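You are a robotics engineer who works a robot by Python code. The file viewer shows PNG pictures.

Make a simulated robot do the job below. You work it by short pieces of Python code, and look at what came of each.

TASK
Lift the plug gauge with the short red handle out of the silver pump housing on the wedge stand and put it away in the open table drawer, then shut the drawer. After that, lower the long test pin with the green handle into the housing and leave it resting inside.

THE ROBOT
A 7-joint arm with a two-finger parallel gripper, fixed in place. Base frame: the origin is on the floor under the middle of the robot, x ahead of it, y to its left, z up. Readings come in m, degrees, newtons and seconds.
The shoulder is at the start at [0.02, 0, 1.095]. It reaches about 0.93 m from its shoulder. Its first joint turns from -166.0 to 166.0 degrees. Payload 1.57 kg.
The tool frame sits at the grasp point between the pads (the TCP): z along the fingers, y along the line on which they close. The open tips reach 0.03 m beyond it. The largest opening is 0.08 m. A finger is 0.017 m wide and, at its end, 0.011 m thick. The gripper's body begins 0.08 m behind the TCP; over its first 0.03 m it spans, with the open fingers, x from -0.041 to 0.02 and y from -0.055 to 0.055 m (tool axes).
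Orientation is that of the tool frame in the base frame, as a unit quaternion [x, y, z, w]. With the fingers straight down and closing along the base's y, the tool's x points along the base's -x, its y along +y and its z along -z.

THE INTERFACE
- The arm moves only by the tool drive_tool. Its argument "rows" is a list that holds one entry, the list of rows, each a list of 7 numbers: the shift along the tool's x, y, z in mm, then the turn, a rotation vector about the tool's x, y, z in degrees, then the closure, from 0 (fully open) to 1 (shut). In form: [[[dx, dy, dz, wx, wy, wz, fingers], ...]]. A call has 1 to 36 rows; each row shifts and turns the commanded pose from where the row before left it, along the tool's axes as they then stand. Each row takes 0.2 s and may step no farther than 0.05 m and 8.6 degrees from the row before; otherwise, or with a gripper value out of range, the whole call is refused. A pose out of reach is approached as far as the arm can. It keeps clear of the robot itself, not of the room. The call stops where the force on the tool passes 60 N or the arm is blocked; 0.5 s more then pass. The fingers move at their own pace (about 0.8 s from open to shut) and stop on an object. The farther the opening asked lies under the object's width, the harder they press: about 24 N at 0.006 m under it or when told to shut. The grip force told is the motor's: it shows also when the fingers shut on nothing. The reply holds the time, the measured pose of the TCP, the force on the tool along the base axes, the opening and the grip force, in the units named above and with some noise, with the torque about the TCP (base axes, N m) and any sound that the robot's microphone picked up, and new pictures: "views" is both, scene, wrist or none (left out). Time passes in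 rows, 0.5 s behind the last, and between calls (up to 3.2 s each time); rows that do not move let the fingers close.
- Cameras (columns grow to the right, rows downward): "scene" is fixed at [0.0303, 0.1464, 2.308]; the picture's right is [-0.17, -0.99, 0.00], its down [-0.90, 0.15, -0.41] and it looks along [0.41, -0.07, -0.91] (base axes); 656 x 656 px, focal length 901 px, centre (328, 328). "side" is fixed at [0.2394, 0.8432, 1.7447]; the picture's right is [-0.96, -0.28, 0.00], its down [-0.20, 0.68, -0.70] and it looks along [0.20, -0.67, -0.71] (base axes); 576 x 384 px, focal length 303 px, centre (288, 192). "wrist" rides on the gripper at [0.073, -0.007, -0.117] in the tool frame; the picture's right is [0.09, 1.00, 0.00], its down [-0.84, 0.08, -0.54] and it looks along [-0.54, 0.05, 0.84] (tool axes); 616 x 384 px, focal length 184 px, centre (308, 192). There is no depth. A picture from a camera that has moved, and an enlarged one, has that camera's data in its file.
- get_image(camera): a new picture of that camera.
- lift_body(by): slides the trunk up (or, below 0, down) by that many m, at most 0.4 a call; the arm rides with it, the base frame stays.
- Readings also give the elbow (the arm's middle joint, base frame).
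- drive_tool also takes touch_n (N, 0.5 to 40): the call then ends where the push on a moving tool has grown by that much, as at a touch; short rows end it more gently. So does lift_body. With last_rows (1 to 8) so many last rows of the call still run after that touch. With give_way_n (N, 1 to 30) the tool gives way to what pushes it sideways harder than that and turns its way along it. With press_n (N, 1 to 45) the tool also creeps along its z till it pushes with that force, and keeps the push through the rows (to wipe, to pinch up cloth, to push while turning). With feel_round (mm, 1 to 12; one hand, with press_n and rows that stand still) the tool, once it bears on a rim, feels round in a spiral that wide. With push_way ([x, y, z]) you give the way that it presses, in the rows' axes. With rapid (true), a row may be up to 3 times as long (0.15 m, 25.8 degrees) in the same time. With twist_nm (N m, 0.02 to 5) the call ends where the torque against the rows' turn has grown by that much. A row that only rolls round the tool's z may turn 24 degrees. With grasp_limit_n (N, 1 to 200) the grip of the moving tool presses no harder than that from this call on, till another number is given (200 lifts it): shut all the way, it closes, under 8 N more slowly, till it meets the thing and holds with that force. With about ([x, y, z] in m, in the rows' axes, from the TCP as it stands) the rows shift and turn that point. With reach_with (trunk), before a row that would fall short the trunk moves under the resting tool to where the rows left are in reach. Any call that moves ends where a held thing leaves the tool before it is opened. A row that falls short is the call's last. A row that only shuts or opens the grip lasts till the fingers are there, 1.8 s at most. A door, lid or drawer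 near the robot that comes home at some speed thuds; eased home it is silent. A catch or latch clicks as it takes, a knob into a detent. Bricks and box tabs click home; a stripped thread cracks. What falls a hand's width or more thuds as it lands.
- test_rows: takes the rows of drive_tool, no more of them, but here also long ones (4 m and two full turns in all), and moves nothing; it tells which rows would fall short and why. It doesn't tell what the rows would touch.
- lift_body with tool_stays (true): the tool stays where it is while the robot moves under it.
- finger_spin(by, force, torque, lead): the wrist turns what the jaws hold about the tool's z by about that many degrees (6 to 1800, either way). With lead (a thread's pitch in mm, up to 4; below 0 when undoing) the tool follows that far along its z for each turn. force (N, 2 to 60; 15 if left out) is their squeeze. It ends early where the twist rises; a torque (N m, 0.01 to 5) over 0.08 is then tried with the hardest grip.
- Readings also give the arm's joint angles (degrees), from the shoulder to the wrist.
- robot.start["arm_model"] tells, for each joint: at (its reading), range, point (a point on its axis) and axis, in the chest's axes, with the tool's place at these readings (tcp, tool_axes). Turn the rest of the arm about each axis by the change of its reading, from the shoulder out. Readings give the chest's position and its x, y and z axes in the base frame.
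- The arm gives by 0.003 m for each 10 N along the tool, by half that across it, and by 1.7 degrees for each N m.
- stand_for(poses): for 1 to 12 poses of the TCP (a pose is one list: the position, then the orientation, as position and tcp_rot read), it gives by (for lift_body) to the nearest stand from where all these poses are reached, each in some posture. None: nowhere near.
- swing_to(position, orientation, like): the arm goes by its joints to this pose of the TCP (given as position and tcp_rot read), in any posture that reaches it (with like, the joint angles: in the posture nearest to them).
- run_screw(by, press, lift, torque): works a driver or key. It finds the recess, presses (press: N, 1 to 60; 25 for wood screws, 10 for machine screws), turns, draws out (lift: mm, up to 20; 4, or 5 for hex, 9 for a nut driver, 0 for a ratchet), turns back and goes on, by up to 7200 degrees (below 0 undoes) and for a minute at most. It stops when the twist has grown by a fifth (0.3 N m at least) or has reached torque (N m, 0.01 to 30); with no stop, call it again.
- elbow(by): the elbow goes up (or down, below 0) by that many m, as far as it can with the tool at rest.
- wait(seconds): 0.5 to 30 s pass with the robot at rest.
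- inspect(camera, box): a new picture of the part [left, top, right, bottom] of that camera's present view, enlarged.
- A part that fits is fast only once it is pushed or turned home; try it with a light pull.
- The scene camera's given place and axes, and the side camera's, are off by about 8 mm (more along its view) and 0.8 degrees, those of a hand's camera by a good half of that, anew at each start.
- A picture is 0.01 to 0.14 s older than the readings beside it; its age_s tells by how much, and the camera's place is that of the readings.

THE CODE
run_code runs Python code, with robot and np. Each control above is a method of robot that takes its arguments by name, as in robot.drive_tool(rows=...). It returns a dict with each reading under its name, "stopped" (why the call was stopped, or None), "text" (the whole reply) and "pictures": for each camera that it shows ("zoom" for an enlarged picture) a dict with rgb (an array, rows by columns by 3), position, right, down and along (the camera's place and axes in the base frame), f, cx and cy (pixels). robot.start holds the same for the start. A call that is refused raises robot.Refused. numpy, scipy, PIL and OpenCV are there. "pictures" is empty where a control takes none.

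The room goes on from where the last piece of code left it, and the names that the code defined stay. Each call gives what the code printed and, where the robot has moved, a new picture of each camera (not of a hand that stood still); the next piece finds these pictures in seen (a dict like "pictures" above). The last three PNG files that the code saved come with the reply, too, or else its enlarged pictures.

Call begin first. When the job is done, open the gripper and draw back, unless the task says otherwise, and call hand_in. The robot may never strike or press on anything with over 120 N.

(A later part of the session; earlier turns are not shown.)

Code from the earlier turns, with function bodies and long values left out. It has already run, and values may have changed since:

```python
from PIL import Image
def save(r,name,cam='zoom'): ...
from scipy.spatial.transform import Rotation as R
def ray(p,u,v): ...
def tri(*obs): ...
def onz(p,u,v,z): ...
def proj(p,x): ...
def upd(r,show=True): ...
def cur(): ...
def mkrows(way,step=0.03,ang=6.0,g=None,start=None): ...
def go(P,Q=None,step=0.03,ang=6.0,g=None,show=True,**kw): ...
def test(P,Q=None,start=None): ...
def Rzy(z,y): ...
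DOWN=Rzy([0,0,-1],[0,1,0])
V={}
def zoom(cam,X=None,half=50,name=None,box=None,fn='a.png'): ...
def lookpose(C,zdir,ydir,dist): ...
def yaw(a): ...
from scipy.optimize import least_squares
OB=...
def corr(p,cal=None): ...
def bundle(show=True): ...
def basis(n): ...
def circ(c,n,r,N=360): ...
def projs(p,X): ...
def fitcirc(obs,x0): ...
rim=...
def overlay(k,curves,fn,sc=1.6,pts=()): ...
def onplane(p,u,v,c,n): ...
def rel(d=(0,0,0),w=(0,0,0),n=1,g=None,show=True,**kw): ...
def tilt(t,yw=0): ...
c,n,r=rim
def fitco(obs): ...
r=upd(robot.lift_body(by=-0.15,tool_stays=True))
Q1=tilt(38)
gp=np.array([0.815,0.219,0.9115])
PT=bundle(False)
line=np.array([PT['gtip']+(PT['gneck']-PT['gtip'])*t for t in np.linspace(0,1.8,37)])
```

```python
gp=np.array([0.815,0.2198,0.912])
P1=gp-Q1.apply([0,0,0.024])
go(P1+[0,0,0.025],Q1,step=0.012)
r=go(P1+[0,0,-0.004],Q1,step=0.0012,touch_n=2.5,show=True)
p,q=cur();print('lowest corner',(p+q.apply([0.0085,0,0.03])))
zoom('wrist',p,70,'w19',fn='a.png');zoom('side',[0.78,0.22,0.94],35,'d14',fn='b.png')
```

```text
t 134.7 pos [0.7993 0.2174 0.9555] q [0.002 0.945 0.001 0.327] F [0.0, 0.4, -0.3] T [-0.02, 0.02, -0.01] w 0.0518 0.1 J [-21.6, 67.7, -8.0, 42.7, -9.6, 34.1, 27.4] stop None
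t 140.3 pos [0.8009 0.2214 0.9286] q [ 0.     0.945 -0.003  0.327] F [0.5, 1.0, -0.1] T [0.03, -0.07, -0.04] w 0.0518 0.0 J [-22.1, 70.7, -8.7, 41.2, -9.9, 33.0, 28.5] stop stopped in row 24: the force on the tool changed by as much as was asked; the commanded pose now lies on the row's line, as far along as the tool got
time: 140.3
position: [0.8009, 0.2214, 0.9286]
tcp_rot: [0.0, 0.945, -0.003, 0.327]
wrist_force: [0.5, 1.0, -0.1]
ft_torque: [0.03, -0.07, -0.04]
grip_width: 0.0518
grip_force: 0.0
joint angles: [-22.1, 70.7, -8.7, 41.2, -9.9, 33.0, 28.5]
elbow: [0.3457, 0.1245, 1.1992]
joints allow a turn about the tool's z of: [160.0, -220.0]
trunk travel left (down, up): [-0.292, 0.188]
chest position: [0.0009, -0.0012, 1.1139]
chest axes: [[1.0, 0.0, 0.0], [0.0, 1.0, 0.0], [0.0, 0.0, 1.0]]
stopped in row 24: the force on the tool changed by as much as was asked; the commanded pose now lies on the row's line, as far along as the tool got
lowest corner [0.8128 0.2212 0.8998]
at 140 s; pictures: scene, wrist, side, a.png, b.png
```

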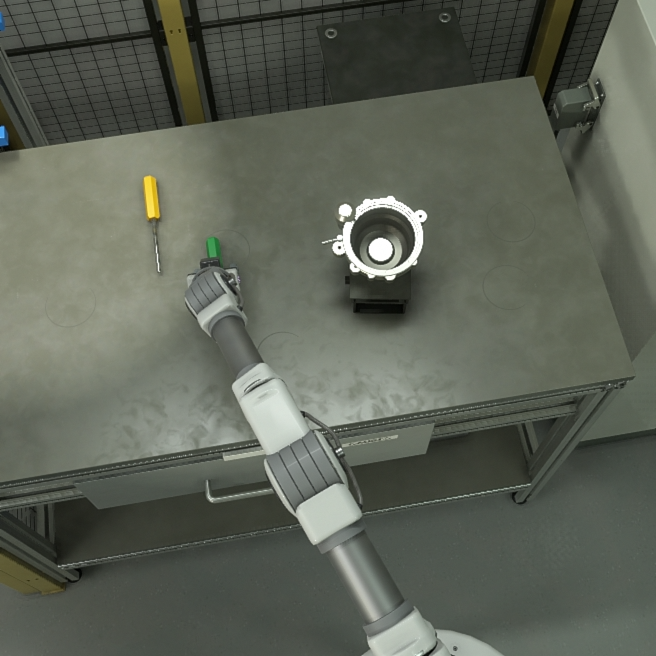

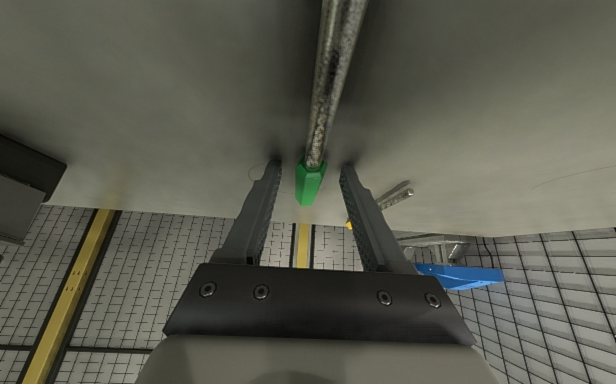

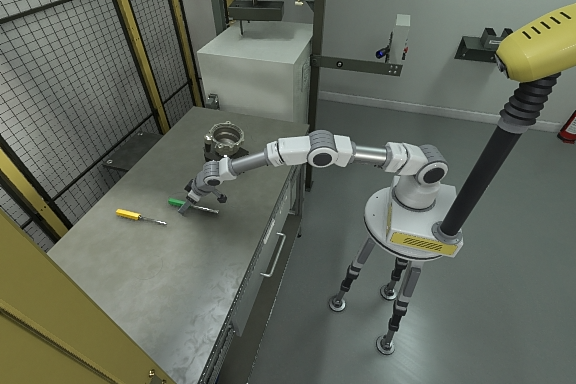

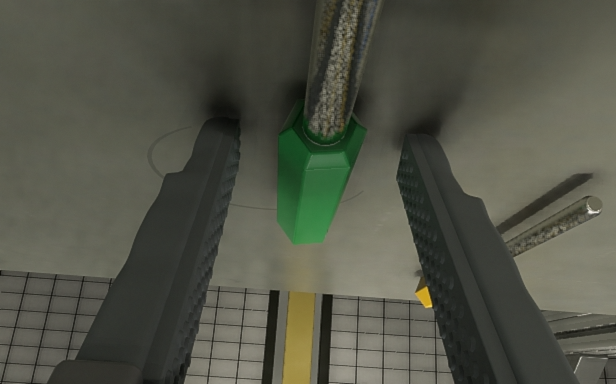

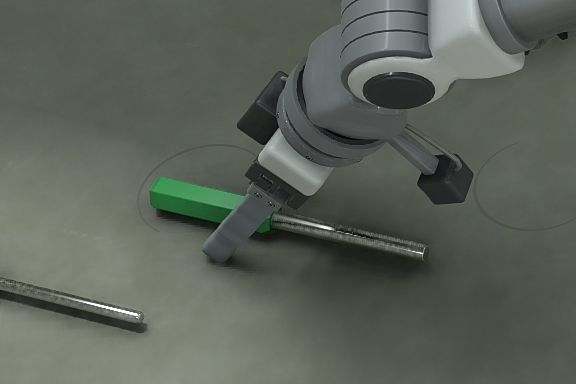

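```python
def relb(dbase,n=1,**kw):
    return rel(cur()[1].inv().apply(np.array(dbase,float)),n=n,**kw)
relb([0,-0.3,1.5])
rel(g=1.0,n=7,grasp_limit_n=12)
rel(g=1.0,n=4,grasp_limit_n=200)
zoom('wrist',cur()[0],70,'w20',fn='a.png')
relb([0,0,30],n=10)
r=upd(robot.wait(seconds=2));print(r['text'])
zoom('side',[0.78,0.22,0.94],35,'d14',fn='b.png')
```

```text
t 140.8 pos [0.8018 0.2216 0.9282] q [ 0.     0.945 -0.003  0.327] F [-0.7, -0.4, 0.1] T [0.02, 0.01, -0.02] w 0.0518 0.0 J [-22.0, 70.9, -8.7, 40.6, -9.9, 33.4, 28.3] stop None
t 143.5 pos [0.8008 0.2219 0.9301] q [ 0.     0.946 -0.003  0.325] F [-0.1, 0.0, 0.8] T [-0.04, -0.05, -0.02] w 0.0243 11.8 J [-21.9, 70.8, -8.5, 40.7, -9.8, 33.6, 28.2] stop None
t 144.4 pos [0.8009 0.2219 0.93  ] q [ 0.     0.945 -0.003  0.326] F [0.7, -0.1, -0.1] T [-0.01, -0.08, -0.03] w 0.0242 23.1 J [-22.0, 70.8, -8.6, 40.7, -9.8, 33.4, 28.3] stop None
t 146.8 pos [0.8003 0.2209 0.9607] q [ 0.     0.946 -0.003  0.325] F [0.2, 1.2, -1.1] T [0.0, 0.02, 0.02] w 0.0242 23.9 J [-21.8, 68.4, -8.1, 40.3, -9.6, 36.2, 27.2] stop None
t 148.8 pos [0.8003 0.2209 0.9606] q [ 0.     0.946 -0.003  0.325] F [0.5, -0.2, -2.0] T [-0.01, 0.02, 0.01] w 0.0242 23.4 J [-21.8, 68.4, -8.1, 40.3, -9.6, 36.2, 27.2] stop None
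time: 148.8
position: [0.8003, 0.2209, 0.9606]
tcp_rot: [0.0, 0.946, -0.003, 0.325]
wrist_force: [0.5, -0.2, -2.0]
mean force: [-0.05, -0.21, -1.53]
ft_torque: [-0.01, 0.02, 0.01]
grip_width: 0.0242
grip_force: 23.4
joint angles: [-21.8, 68.4, -8.1, 40.3, -9.6, 36.2, 27.2]
elbow: [0.3447, 0.1223, 1.2106]
trunk travel left (down, up): [-0.292, 0.188]
chest position: [0.001, -0.0012, 1.1139]
chest axes: [[1.0, 0.0, -0.0001], [0.0, 1.0, 0.0], [0.0001, 0.0, 1.0]]
at 149 s; pictures: scene, wrist, side, a.png, b.png
```

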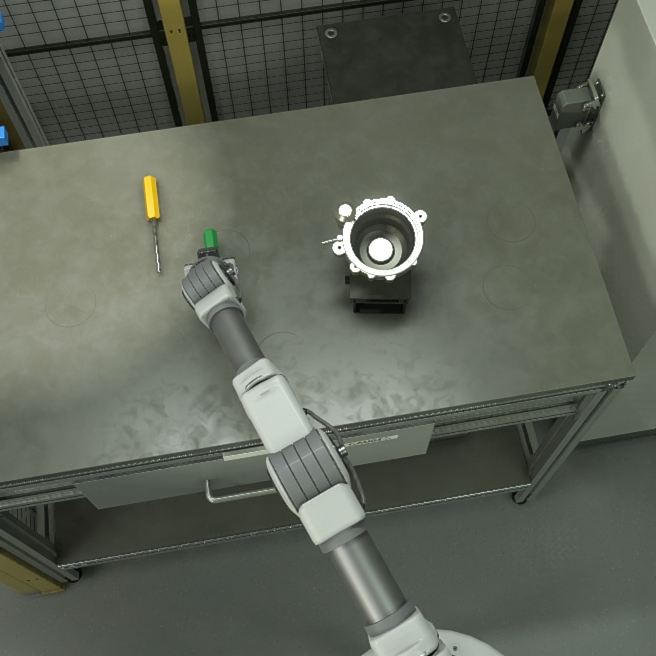

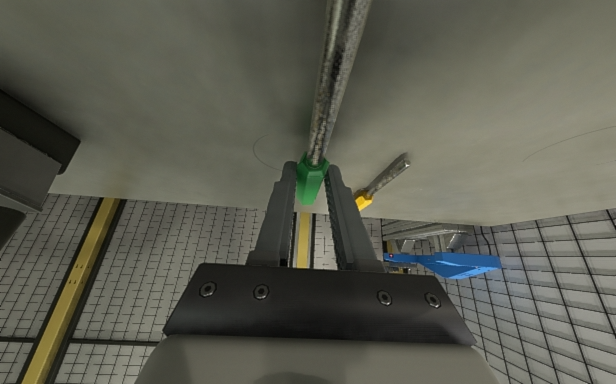

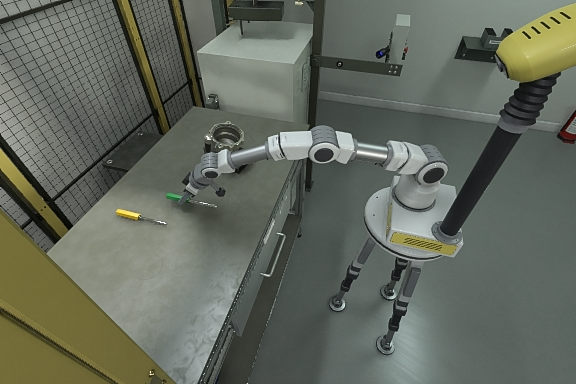

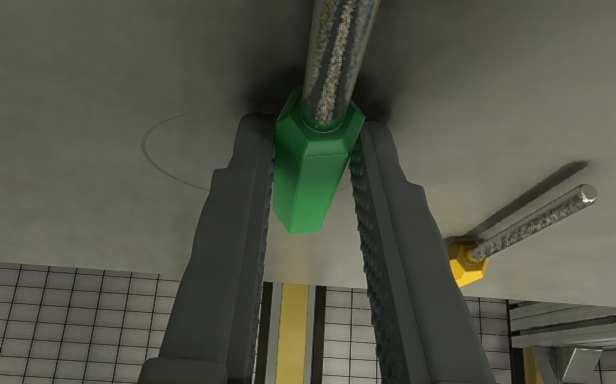

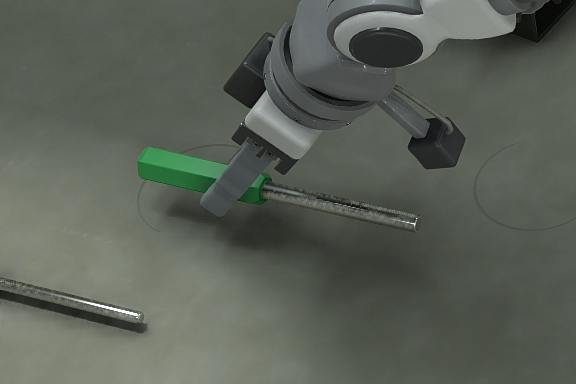

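```python
def avg(nn=24):
    F=[];T=[]
    for i in range(nn):
        r=upd(robot.wait(seconds=0.5),False);F.append(r.get('mean force',r['wrist_force']));T.append(r['ft_torque'])
    return np.mean(F,0),np.mean(T,0)
go([0.622,0.175,0.96],Q1,step=0.012)
F1,T1=avg(30);print(F1,T1)
go([0.622,0.175,0.938],Q1,step=0.004,touch_n=3)
zoom('side',[0.60,0.175,0.93],35,'d15',fn='a.png')
for i in range(14):
    relb([0,0,-1.0],show=False)
    r=upd(robot.wait(seconds=0.8),False);print(r['position'],r['mean force'])
    if r['mean force'][2]>-0.4: break
zoom('side',[0.60,0.175,0.93],35,'d15',fn='b.png')
```

```text
t 152.4 pos [0.6223 0.1742 0.9586] q [ 0.     0.946 -0.002  0.325] F [-0.1, 0.3, -2.2] T [-0.02, 0.03, 0.01] w 0.0242 23.2 J [-37.0, 40.2, -21.7, 101.3, -12.1, 5.5, 36.1] stop None
[-0.0353 -0.0017 -1.507 ] [ 0.0007  0.026  -0.005 ]
t 169.5 pos [0.6233 0.1745 0.9397] q [-0.003  0.946 -0.001  0.324] F [-0.3, -0.2, -0.8] T [-0.01, -0.03, 0.0] w 0.0242 24.0 J [-36.8, 42.5, -21.6, 101.4, -11.8, 3.2, 36.2] stop None
[0.6229, 0.1745, 0.9391] [-0.25, -0.13, -1.54]
[0.6219, 0.1759, 0.9376] [0.26, 0.05, -1.53]
[0.6221, 0.1757, 0.9367] [0.29, -0.1, -1.62]
[0.6227, 0.1759, 0.9355] [-0.07, 0.27, -1.66]
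[0.6228, 0.176, 0.935] [-0.15, -0.15, -1.49]
[0.6221, 0.1761, 0.9337] [-0.29, -0.06, -1.46]
[0.622, 0.1762, 0.9332] [0.03, 0.28, -1.58]
[0.6221, 0.1762, 0.9327] [-0.26, -0.01, -1.65]
[0.6222, 0.1747, 0.9305] [-0.01, 0.33, -1.42]
[0.6226, 0.1765, 0.9302] [-0.66, 0.16, -0.28]
at 182 s; pictures: scene, wrist, side, a.png, b.png
```

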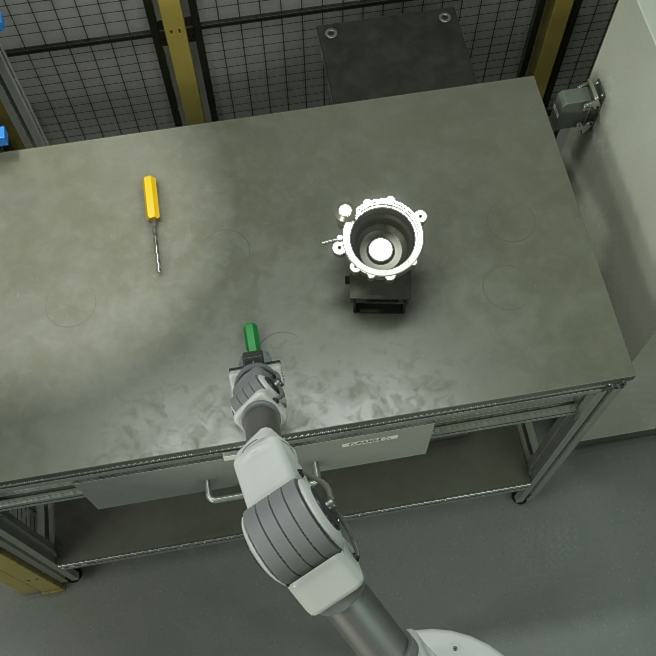

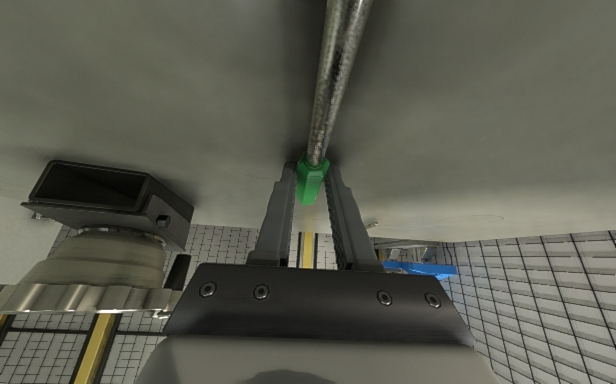

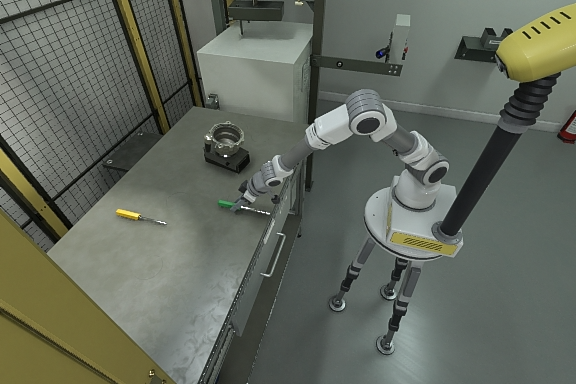

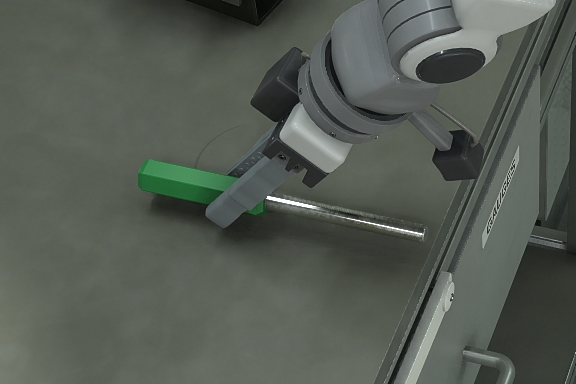

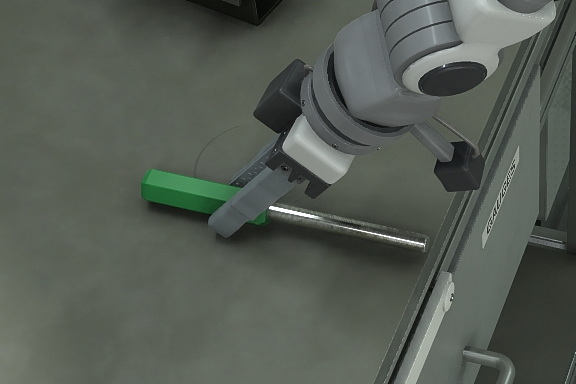

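```python
rel(g=0.62,n=3,show=False);rel(g=0.35,n=4)
relb([0,0,40],n=8)
F0,T0=avg(20);print(F0,T0)
go([0.645,0.176,1.02],DOWN,step=0.015,ang=4)
upd(robot.wait(seconds=0.5))
zoom('wrist',box=[160,0,460,187],name='w21',fn='a.png')
zoom('side',[0.60,0.175,0.93],35,'d16',fn='b.png')
```

```text
t 184.2 pos [0.6226 0.1765 0.9302] q [-0.004  0.946  0.     0.325] F [1.0, 0.4, -0.3] T [-0.01, -0.02, -0.01] w 0.0524 0.1 J [-37.2, 43.7, -22.0, 101.5, -11.4, 1.9, 36.5] stop None
t 186.2 pos [0.6228 0.1751 0.9704] q [-0.004  0.946  0.     0.325] F [0.0, 0.4, 0.3] T [0.0, 0.0, -0.03] w 0.0524 0.0 J [-36.6, 38.9, -21.2, 101.3, -12.0, 6.5, 35.1] stop None
[-0.0045  0.0155 -0.0695] [-0.0045 -0.      0.002 ]
t 198.8 pos [0.6454 0.1779 1.0185] q [ 0.002  1.    -0.002  0.001] F [-0.3, 0.4, -0.4] T [0.01, -0.01, -0.03] w 0.0524 0.0 J [-15.4, 54.1, 1.0, 50.5, -1.0, 75.4, 16.4] stop None
t 199.3 pos [0.6454 0.1783 1.0185] q [ 0.002  1.    -0.002  0.002] F [-0.5, 0.1, 0.9] T [-0.01, 0.01, 0.01] w 0.0524 0.1 J [-15.5, 54.0, 1.0, 50.6, -1.0, 75.3, 16.4] stop None
at 199 s; pictures: scene, wrist, side, a.png, b.png
```

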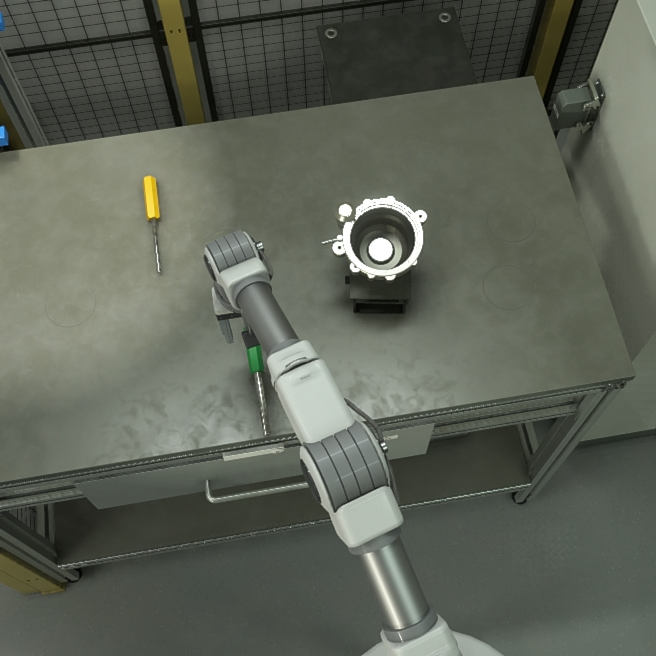

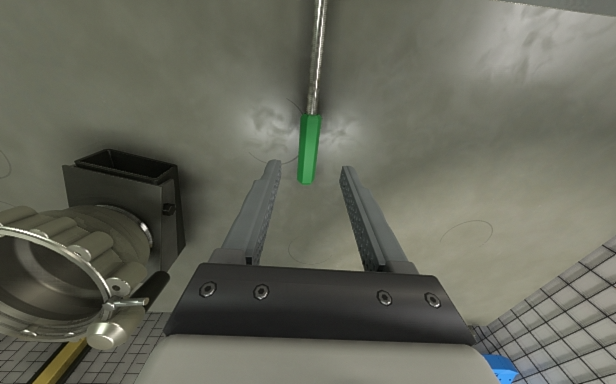

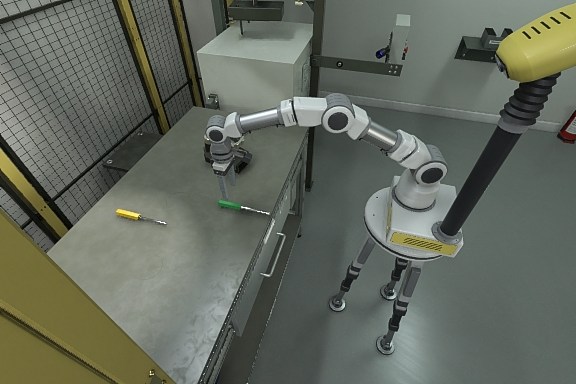

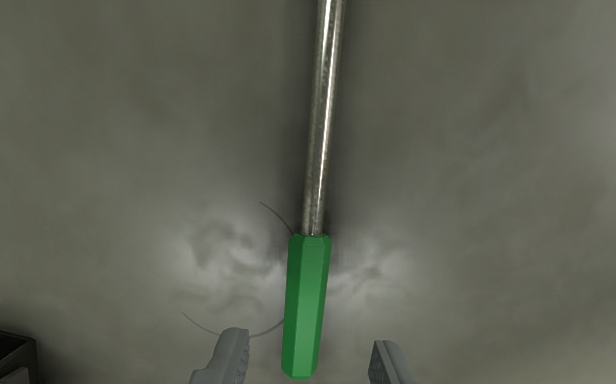

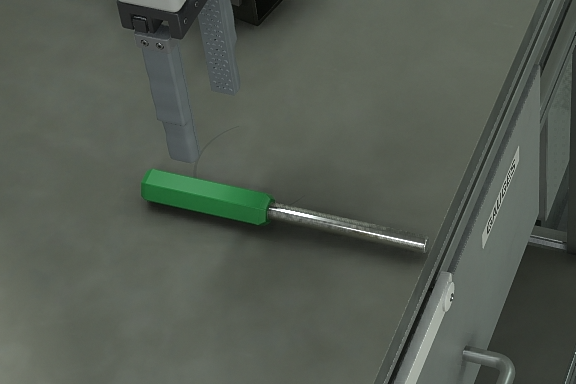

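```python
a1=onz(corr(V['w21']),333,0,0.9115);a2=onz(corr(V['w21']),312,236,0.9115);a3=onz(corr(V['w21']),299,376,0.9115)
print(a1,a2,a3,onz(corr(V['d16']),425,246,0.9115),onz(corr(V['d16']),270,210,0.9115),onz(corr(V['d16']),146,186,0.9115))
c,n,_=rim
e=np.array([0,0,1.])-n*n[2];e/=np.linalg.norm(e);f=np.cross(n,e);print(c,n,e,f)
def H(r,depth,s=0): return c+r*e-depth*n+s*f
def pinpose(tip,beta,sg=0.152,a=0.020):
    u=n*np.cos(np.radians(beta))+e*np.sin(np.radians(beta))
    x=-u;y=f;z=np.cross(x,y)
    Q=R.from_matrix(np.c_[x,y,z]);return tip+u*sg-z*a,Q
poses=[]
for tip,be in [(H(-0.02,-0.05),30),(H(-0.02,0.0),30),(H(-0.028,0.07),30),(H(-0.035,0.071),48)]:
    P,Q=pinpose(tip,be);print(P,Q.apply([0,0,1]),'cam',P+Q.apply([0.073,0,-0.117]),'wrist',P+Q.apply([0,0,-0.225]));poses.append(list(P)+list(Q.as_quat()))
print(robot.stand_for(poses=poses)['text'])
```

```text
[0.5183 0.1738 0.9115] [0.6125 0.1745 0.9115] [0.7036 0.1749 0.9115] [0.5019 0.1753 0.9115] [0.6117 0.1744 0.9115] [0.7009 0.1777 0.9115]
[ 0.7521 -0.0606  1.0519] [-0.2337  0.0427  0.9714] [ 0.9555 -0.1747  0.2376] [0.1798 0.9837 0.    ]
[ 0.7443 -0.0592  1.2472] [ 0.9444 -0.1726 -0.2799] cam [ 0.6137 -0.0353  1.2099] wrist [ 0.5318 -0.0204  1.3102]
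[ 0.756  -0.0613  1.1986] [ 0.9444 -0.1726 -0.2799] cam [ 0.6254 -0.0375  1.1613] wrist [ 0.5435 -0.0225  1.2616]
[ 0.7647 -0.0629  1.1287] [ 0.9444 -0.1726 -0.2799] cam [ 0.6341 -0.0391  1.0914] wrist [ 0.5522 -0.0241  1.1917]
[ 0.8032 -0.07    1.1115] [ 0.8131 -0.1486 -0.5629] cam [ 0.6676 -0.0452  1.117 ] wrist [ 0.6202 -0.0365  1.2381]
by: 0.1
at 199 s; pictures: scene, wrist, side
```

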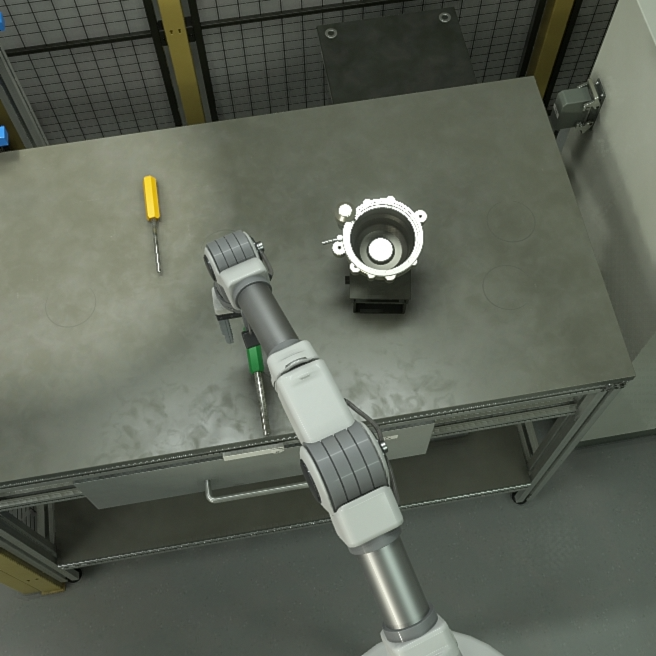

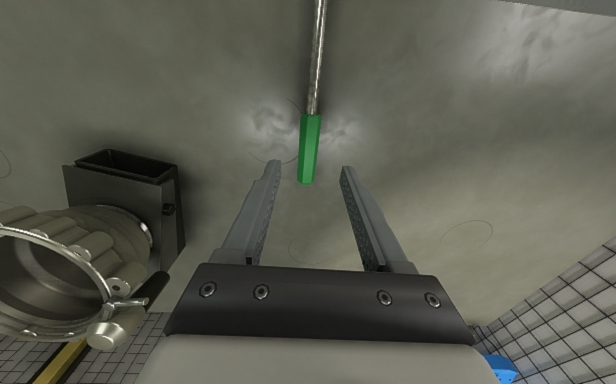

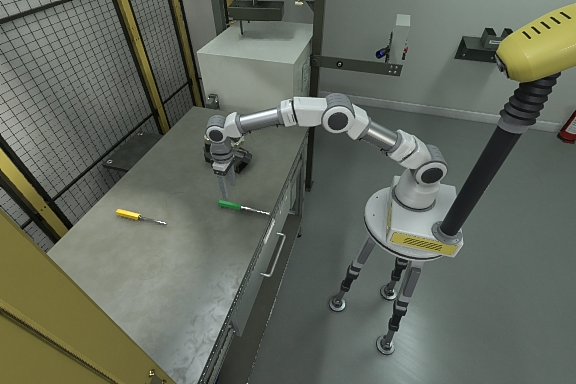

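```python
Q2=tilt(0,0.35)
go([0.654,0.1752,0.955],Q2,step=0.012)
go([0.654,0.1752,0.9315],Q2,step=0.002,touch_n=3)
upd(robot.wait(seconds=0.5))
zoom('wrist',cur()[0],70,'w22',fn='a.png')
```

```text
t 200.9 pos [0.6541 0.1739 0.9552] q [-0.004  1.    -0.001 -0.004] F [0.2, 0.0, -0.1] T [0.01, -0.01, 0.0] w 0.0524 0.0 J [-14.9, 59.4, 1.1, 50.9, -1.0, 70.1, 15.3] stop None
t 203.7 pos [0.6522 0.1749 0.9304] q [-0.005  1.     0.003  0.001] F [-0.5, 0.6, 0.7] T [0.03, 0.0, 0.02] w 0.0524 0.0 J [-14.8, 60.4, 1.2, 53.0, -0.9, 66.4, 15.3] stop None
t 204.2 pos [0.6518 0.1755 0.9314] q [-0.005  1.     0.003  0.001] F [-0.8, -0.1, -0.2] T [0.02, 0.01, -0.04] w 0.0524 0.1 J [-14.8, 60.5, 1.2, 52.8, -0.9, 66.4, 15.3] stop None
at 204 s; pictures: scene, wrist, side, a.png
```

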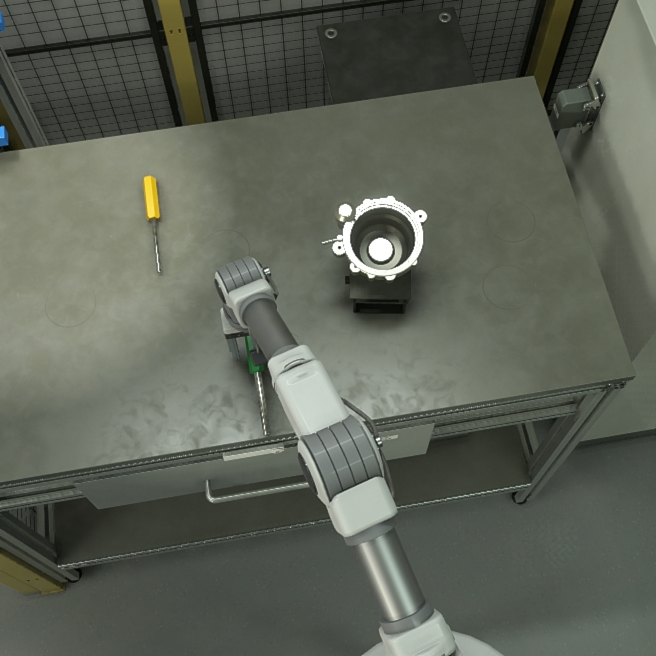

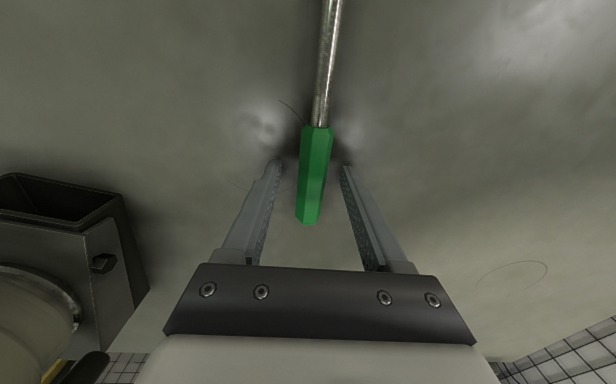

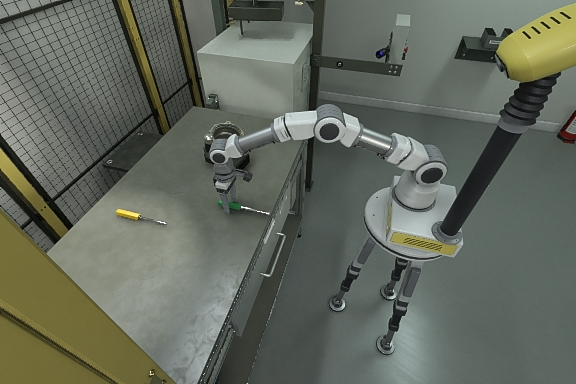

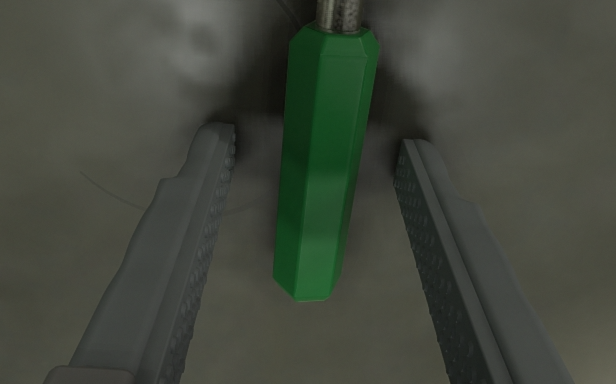

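```python
rel((0,0.6,0),show=False)
rel(g=1.0,n=7,grasp_limit_n=12)
rel(g=1.0,n=4,grasp_limit_n=200)
p,q=cur();print('tip in tool',q.inv().apply(np.array([0.502,0.1738,0.9112])-p))
relb([0,0,30],n=10)
r=upd(robot.wait(seconds=1));print(r['mean force'])
zoom('wrist',cur()[0],70,'w23',fn='a.png')
if r['grip_width']>0.018:
    go([0.63,0.175,1.06],Q2,step=0.012)
    upd(robot.lift_body(by=0.13))
zoom('side',cur()[0]+[-0.05,0,-0.02],45,'d17',fn='b.png')
```

```text
t 207.2 pos [0.6518 0.1758 0.9312] q [-0.005  1.     0.003  0.001] F [0.4, -1.0, -0.5] T [-0.03, 0.0, 0.0] w 0.0244 11.9 J [-14.9, 60.5, 1.2, 52.8, -0.9, 66.4, 15.4] stop None
t 208.1 pos [0.6518 0.1758 0.9312] q [-0.005  1.     0.003  0.001] F [0.3, -0.8, 0.1] T [0.0, -0.02, 0.01] w 0.0244 23.6 J [-14.9, 60.5, 1.2, 52.8, -0.9, 66.4, 15.4] stop None
tip in tool [ 0.1499 -0.0006  0.0197]
t 210.5 pos [0.6523 0.1751 0.9609] q [-0.005  1.     0.003  0.002] F [0.0, -0.6, -1.2] T [-0.03, 0.0, 0.03] w 0.0244 23.4 J [-14.9, 58.4, 1.2, 51.7, -0.9, 69.5, 15.4] stop None
t 211.5 pos [0.6523 0.1751 0.9606] q [-0.005  1.     0.003  0.001] F [-0.1, 0.0, -2.1] T [-0.01, -0.04, 0.03] w 0.0244 23.6 J [-14.9, 58.5, 1.2, 51.7, -0.9, 69.5, 15.4] stop None
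[0.07, -0.38, -1.67]
t 213.6 pos [0.6298 0.1772 1.061 ] q [ 0.001  1.    -0.002  0.001] F [-0.3, 0.4, -0.4] T [-0.01, -0.02, 0.0] w 0.0244 23.3 J [-15.7, 48.8, 1.0, 53.3, -1.0, 77.7, 16.6] stop None
t 215.8 pos [0.6291 0.1745 1.19  ] q [ 0.001  1.    -0.002  0.001] F [-0.7, -0.3, -2.3] T [-0.01, -0.07, -0.01] w 0.0244 24.0 J [-14.9, 48.9, 2.8, 53.0, -2.4, 77.9, 17.3] stop None
at 216 s; pictures: scene, wrist, side, a.png, b.png
```

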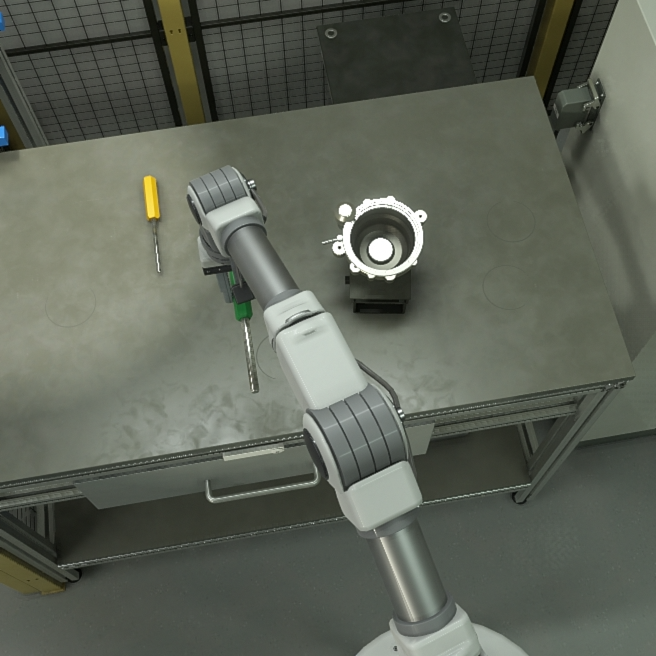

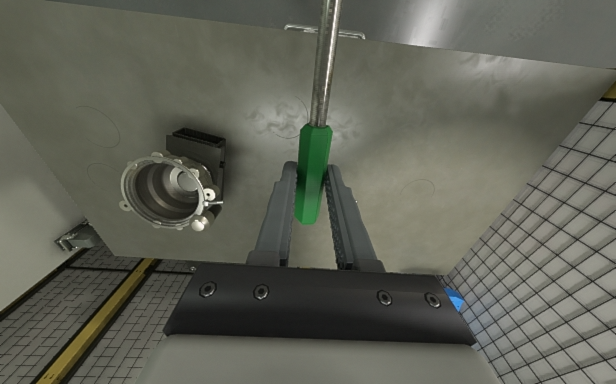

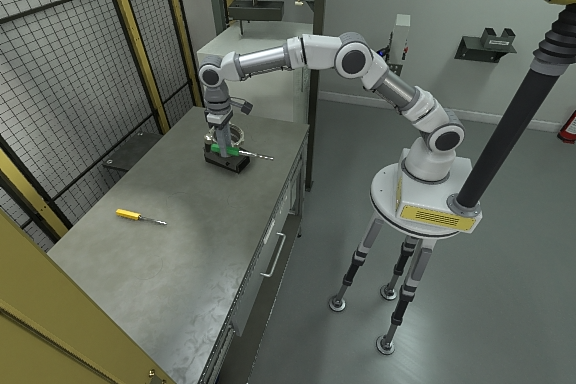

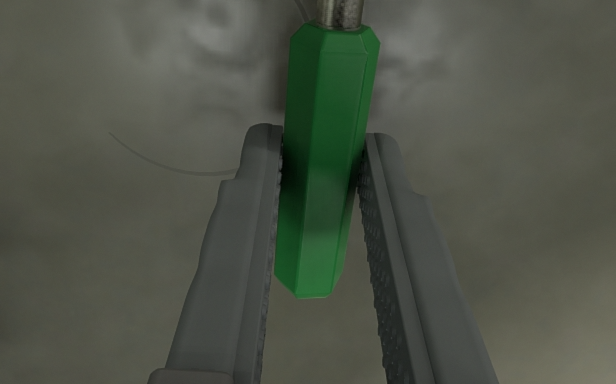

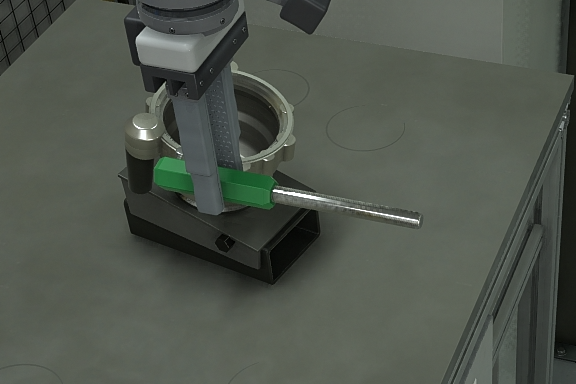

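```python
TIP=np.array([0.150,-0.0003,0.020])
def pinpose(tip,beta):
    u=n*np.cos(np.radians(beta))+e*np.sin(np.radians(beta))
    x=-u;Q=R.from_matrix(np.c_[x,f,np.cross(x,f)]);return tip-Q.apply(TIP),Q
def tipnow():
    p,q=cur();t=p+q.apply(TIP);d=t-c;u=-q.apply([1,0,0])
    return 'tip r %.1f depth %.1f side %.1f beta %.1f'%(d@e*1000,-d@n*1000,d@f*1000,np.degrees(np.arctan2(u@e,u@n)))
P,Q=pinpose(H(-0.018,-0.04),36)
way=[([0.72,0.10,1.26],Q),(P,Q)]+[pinpose(H(-0.025,0.07),36),pinpose(H(-0.035,0.071),49)]
print(robot.test_rows(rows=[mkrows(way,0.04,8)])['text'])
go([0.72,0.10,1.26],Q,step=0.012,ang=3)
go(P,Q,step=0.012)
upd(robot.wait(seconds=1));print(tipnow())
p,q=cur()
zoom('side',p+q.apply([0.09,0,0.02]),45,'d18',fn='a.png')
ln=np.array([p+q.apply(TIP-[t,0,0]) for t in np.arange(0,0.201,0.01)])
overlay('d18',[ln,circ(c,n,0.065,60)],'a.png')
```

```text
every row is in reach
t 220.9 pos [0.7208 0.1009 1.2606] q [ 0.076  0.826 -0.049  0.556] F [0.0, -0.1, -2.5] T [-0.02, 0.02, -0.02] w 0.0244 23.7 J [-54.6, 47.8, -59.4, 94.8, -19.5, -7.4, 61.8] stop None
t 224.4 pos [ 0.7638 -0.0603  1.2317] q [ 0.075  0.828 -0.048  0.554] F [0.2, 0.1, -1.2] T [0.02, 0.03, -0.01] w 0.0244 23.5 J [-28.0, 48.3, -47.3, 89.7, -31.5, -19.6, 62.1] stop None
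t 225.4 pos [ 0.7638 -0.0605  1.2321] q [ 0.075  0.828 -0.048  0.554] F [0.1, 0.1, -2.0] T [0.01, 0.02, -0.03] w 0.0244 23.6 J [-28.0, 48.3, -47.3, 89.7, -31.5, -19.5, 62.1] stop None
tip r -18.5 depth -39.5 side 2.4 beta 36.2
at 225 s; pictures: scene, wrist, side, a.png
```

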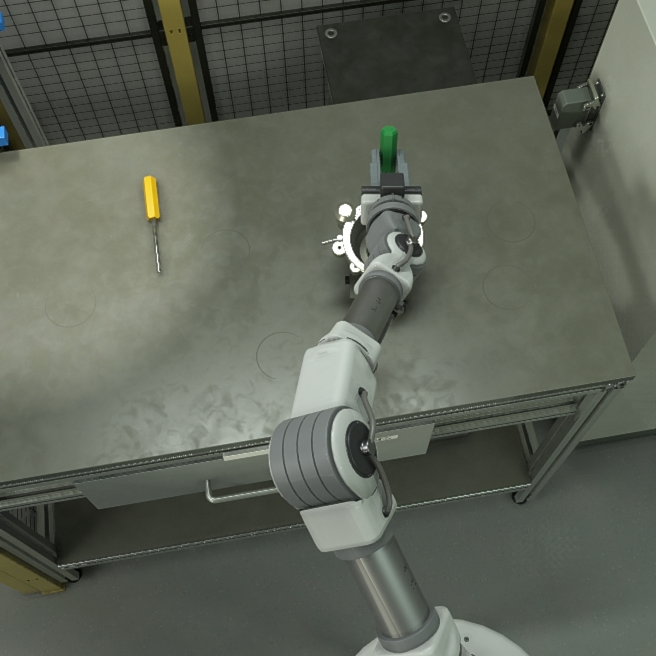

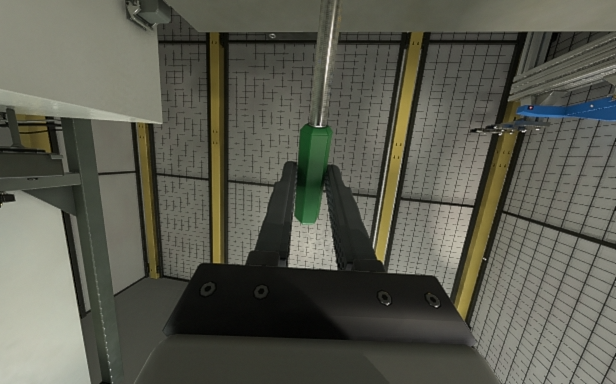

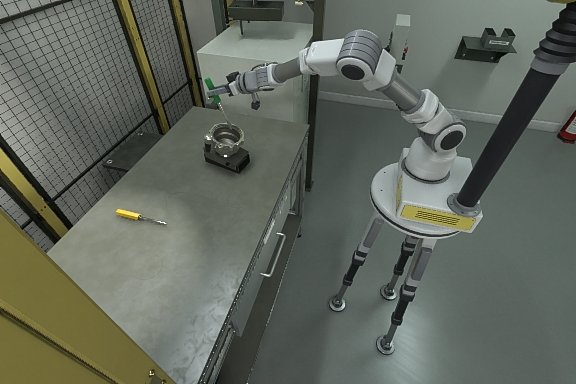

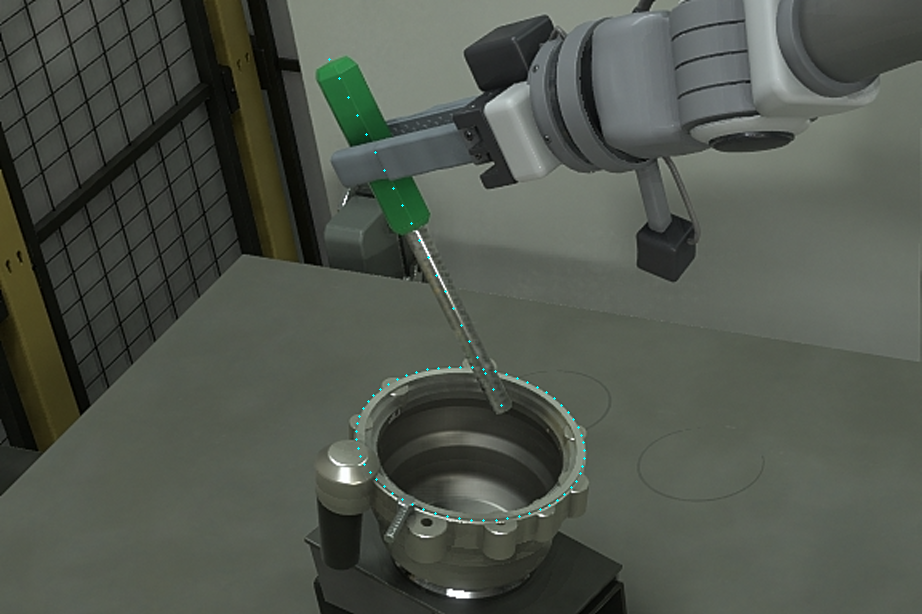

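```python
def pingo(tip,beta,step=0.004,**kw):
    P,Q=pinpose(tip,beta);r=go(P,Q,step=step,ang=1.0,**kw);print(tipnow());return r
def look(fn='a.png',half=32):
    p,q=cur()
    zoom('side',[0.775,-0.06,1.06],half,'dx',fn=None)
    ln=np.array([p+q.apply(TIP-[t,0,0]) for t in np.arange(0,0.201,0.01)])
    overlay('dx',[ln],fn)
pingo(H(-0.02,0.02),37,touch_n=3)
pingo(H(-0.027,0.056),40,touch_n=3)
r=upd(robot.wait(seconds=1.5));print(r['mean force'],tipnow())
look()
zoom('wrist',box=[200,0,420,137],name='w24',fn='b.png')
```

```text
t 229.0 pos [ 0.7793 -0.0659  1.1731] q [ 0.076  0.832 -0.049  0.547] F [0.3, 0.6, -1.8] T [0.0, 0.02, 0.03] w 0.0244 23.1 J [-26.5, 56.3, -47.5, 86.4, -27.4, -22.2, 62.8] stop None
tip r -18.9 depth 20.5 side -0.3 beta 37.1
t 231.6 pos [ 0.7871 -0.067   1.1351] q [ 0.072  0.846 -0.046  0.527] F [-0.2, -0.4, -1.1] T [0.0, -0.01, 0.04] w 0.0244 23.3 J [-23.4, 59.4, -43.8, 83.2, -28.8, -20.9, 63.1] stop None
tip r -26.6 depth 55.5 side -1.0 beta 39.9
t 233.1 pos [ 0.7871 -0.0671  1.1351] q [ 0.072  0.846 -0.046  0.527] F [0.1, -0.5, -1.1] T [-0.01, 0.01, 0.0] w 0.0244 23.3 J [-23.5, 59.4, -43.9, 83.2, -28.8, -20.8, 63.1] stop None
[0.04, -0.12, -1.3] tip r -26.5 depth 55.5 side -1.1 beta 39.9
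at 233 s; pictures: scene, wrist, side, a.png, b.png
```

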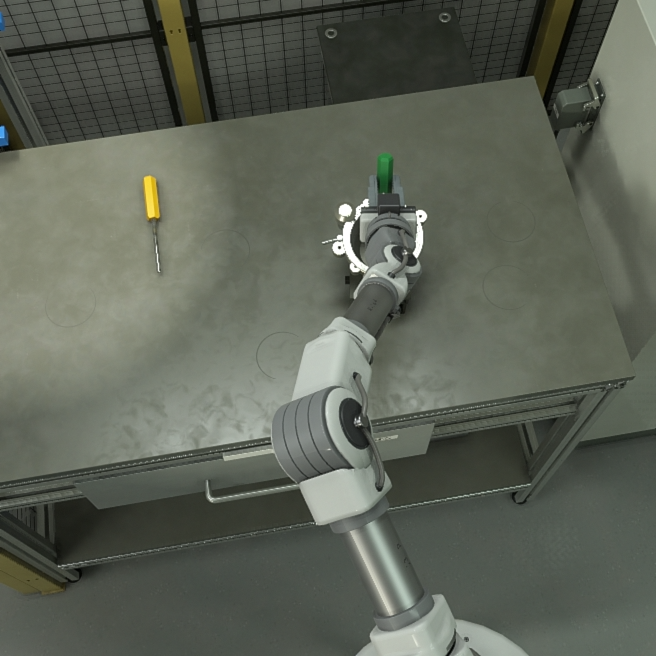

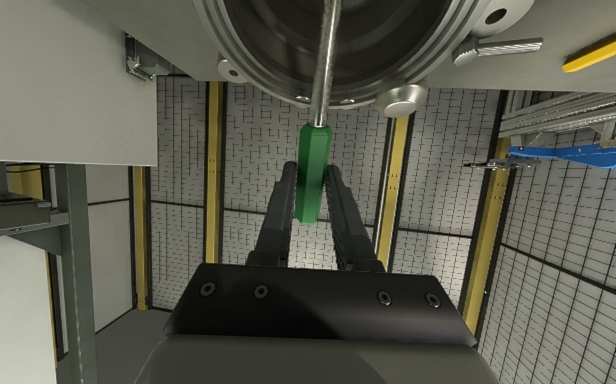

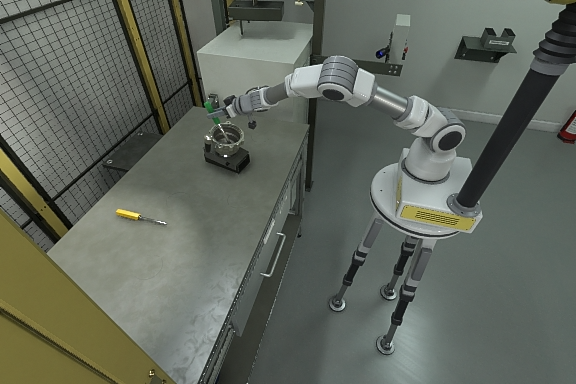

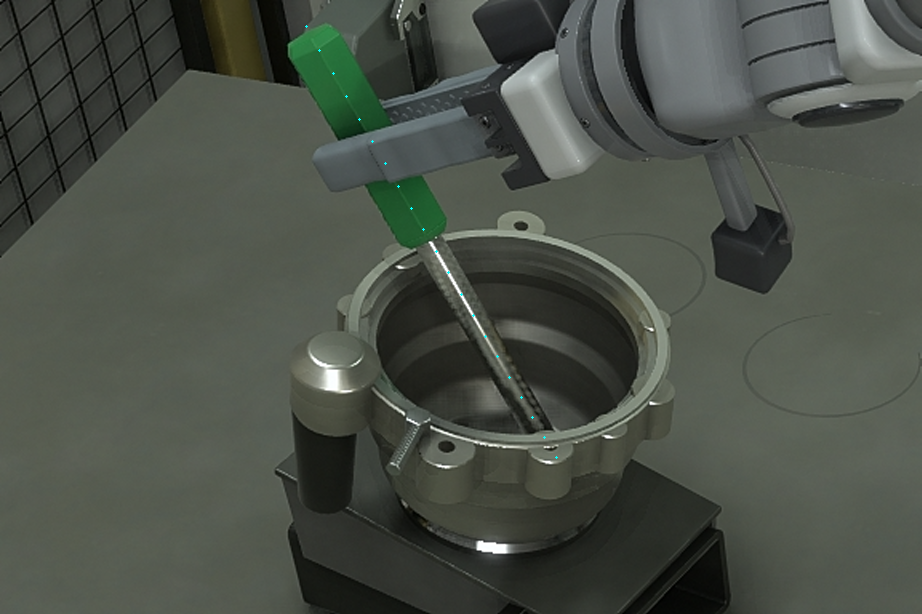

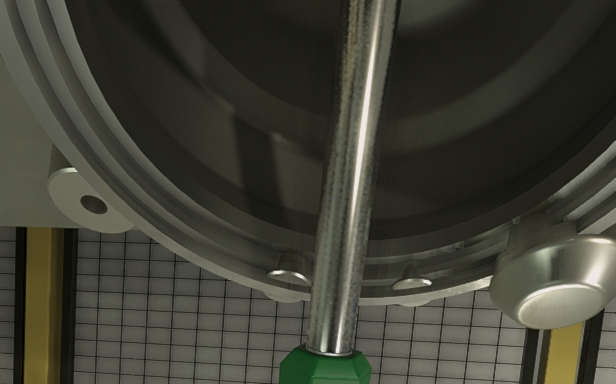

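```python
W=np.array([0,0,-1.5])
def feel(d,nmax,thr=0.7,w=(0,0,0),**kw):
    for i in range(nmax):
        rel(cur()[1].inv().apply(np.array(d,float)),w,show=False,**kw)
        r=upd(robot.wait(seconds=1.5),False);F=np.array(r['mean force'])-W
        print(tipnow(),'| Fe %.2f Fn %.2f Ff %.2f'%(F@e,F@n,F@f),r['ft_torque'],r['grip_width'])
        if np.linalg.norm(F)>thr: return True
    return False
feel(-n*1.5-e*0.6+f*0.2,5)
feel(-n*1.0,16)
look()
```

```text
tip r -28.4 depth 57.6 side -0.2 beta 39.9 | Fe -0.03 Fn -0.14 Ff -0.19 [0.01, 0.01, 0.03] 0.0244
tip r -27.7 depth 59.0 side 0.1 beta 39.9 | Fe 0.19 Fn 0.09 Ff 0.05 [-0.02, 0.04, -0.01] 0.0244
tip r -27.9 depth 60.4 side -0.5 beta 39.9 | Fe -0.06 Fn 0.00 Ff -0.17 [0.0, 0.04, 0.0] 0.0244
tip r -29.2 depth 60.8 side -0.8 beta 39.9 | Fe -0.04 Fn -0.01 Ff -0.11 [-0.01, 0.0, 0.01] 0.0244
tip r -30.8 depth 64.0 side -0.6 beta 39.9 | Fe -0.05 Fn 0.07 Ff 0.09 [0.01, 0.01, 0.01] 0.0244
tip r -30.0 depth 63.7 side 0.8 beta 39.9 | Fe -0.10 Fn 0.13 Ff 0.09 [-0.01, 0.03, -0.02] 0.0244
tip r -30.0 depth 63.7 side 0.8 beta 39.9 | Fe -0.12 Fn -0.06 Ff -0.18 [-0.01, 0.01, -0.03] 0.0244
tip r -30.3 depth 66.8 side -0.9 beta 39.9 | Fe -0.03 Fn 0.06 Ff 0.02 [-0.01, 0.06, -0.02] 0.0244
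tip r -30.1 depth 66.3 side 1.1 beta 39.9 | Fe -0.03 Fn -0.05 Ff -0.14 [0.01, -0.02, 0.0] 0.0244
tip r -31.0 depth 67.6 side -0.4 beta 39.9 | Fe 0.09 Fn 0.08 Ff 0.11 [-0.03, 0.01, 0.01] 0.0244
tip r -31.0 depth 68.0 side -0.4 beta 39.9 | Fe 0.13 Fn 0.02 Ff 0.12 [-0.01, 0.02, 0.0] 0.0244
tip r -30.9 depth 69.8 side 0.9 beta 39.9 | Fe -0.14 Fn 0.10 Ff 0.25 [-0.02, 0.01, -0.06] 0.0244
tip r -30.9 depth 72.3 side 0.9 beta 39.9 | Fe -0.24 Fn 0.06 Ff 0.04 [0.02, 0.0, 0.02] 0.0244
tip r -30.8 depth 72.8 side 0.8 beta 39.9 | Fe 0.08 Fn 0.13 Ff -0.08 [0.0, 0.05, -0.01] 0.0244
tip r -31.0 depth 72.9 side 0.9 beta 40.0 | Fe 0.30 Fn 1.26 Ff -0.51 [-0.05, 0.06, 0.02] 0.0244
at 263 s; pictures: scene, wrist, side, a.png
```

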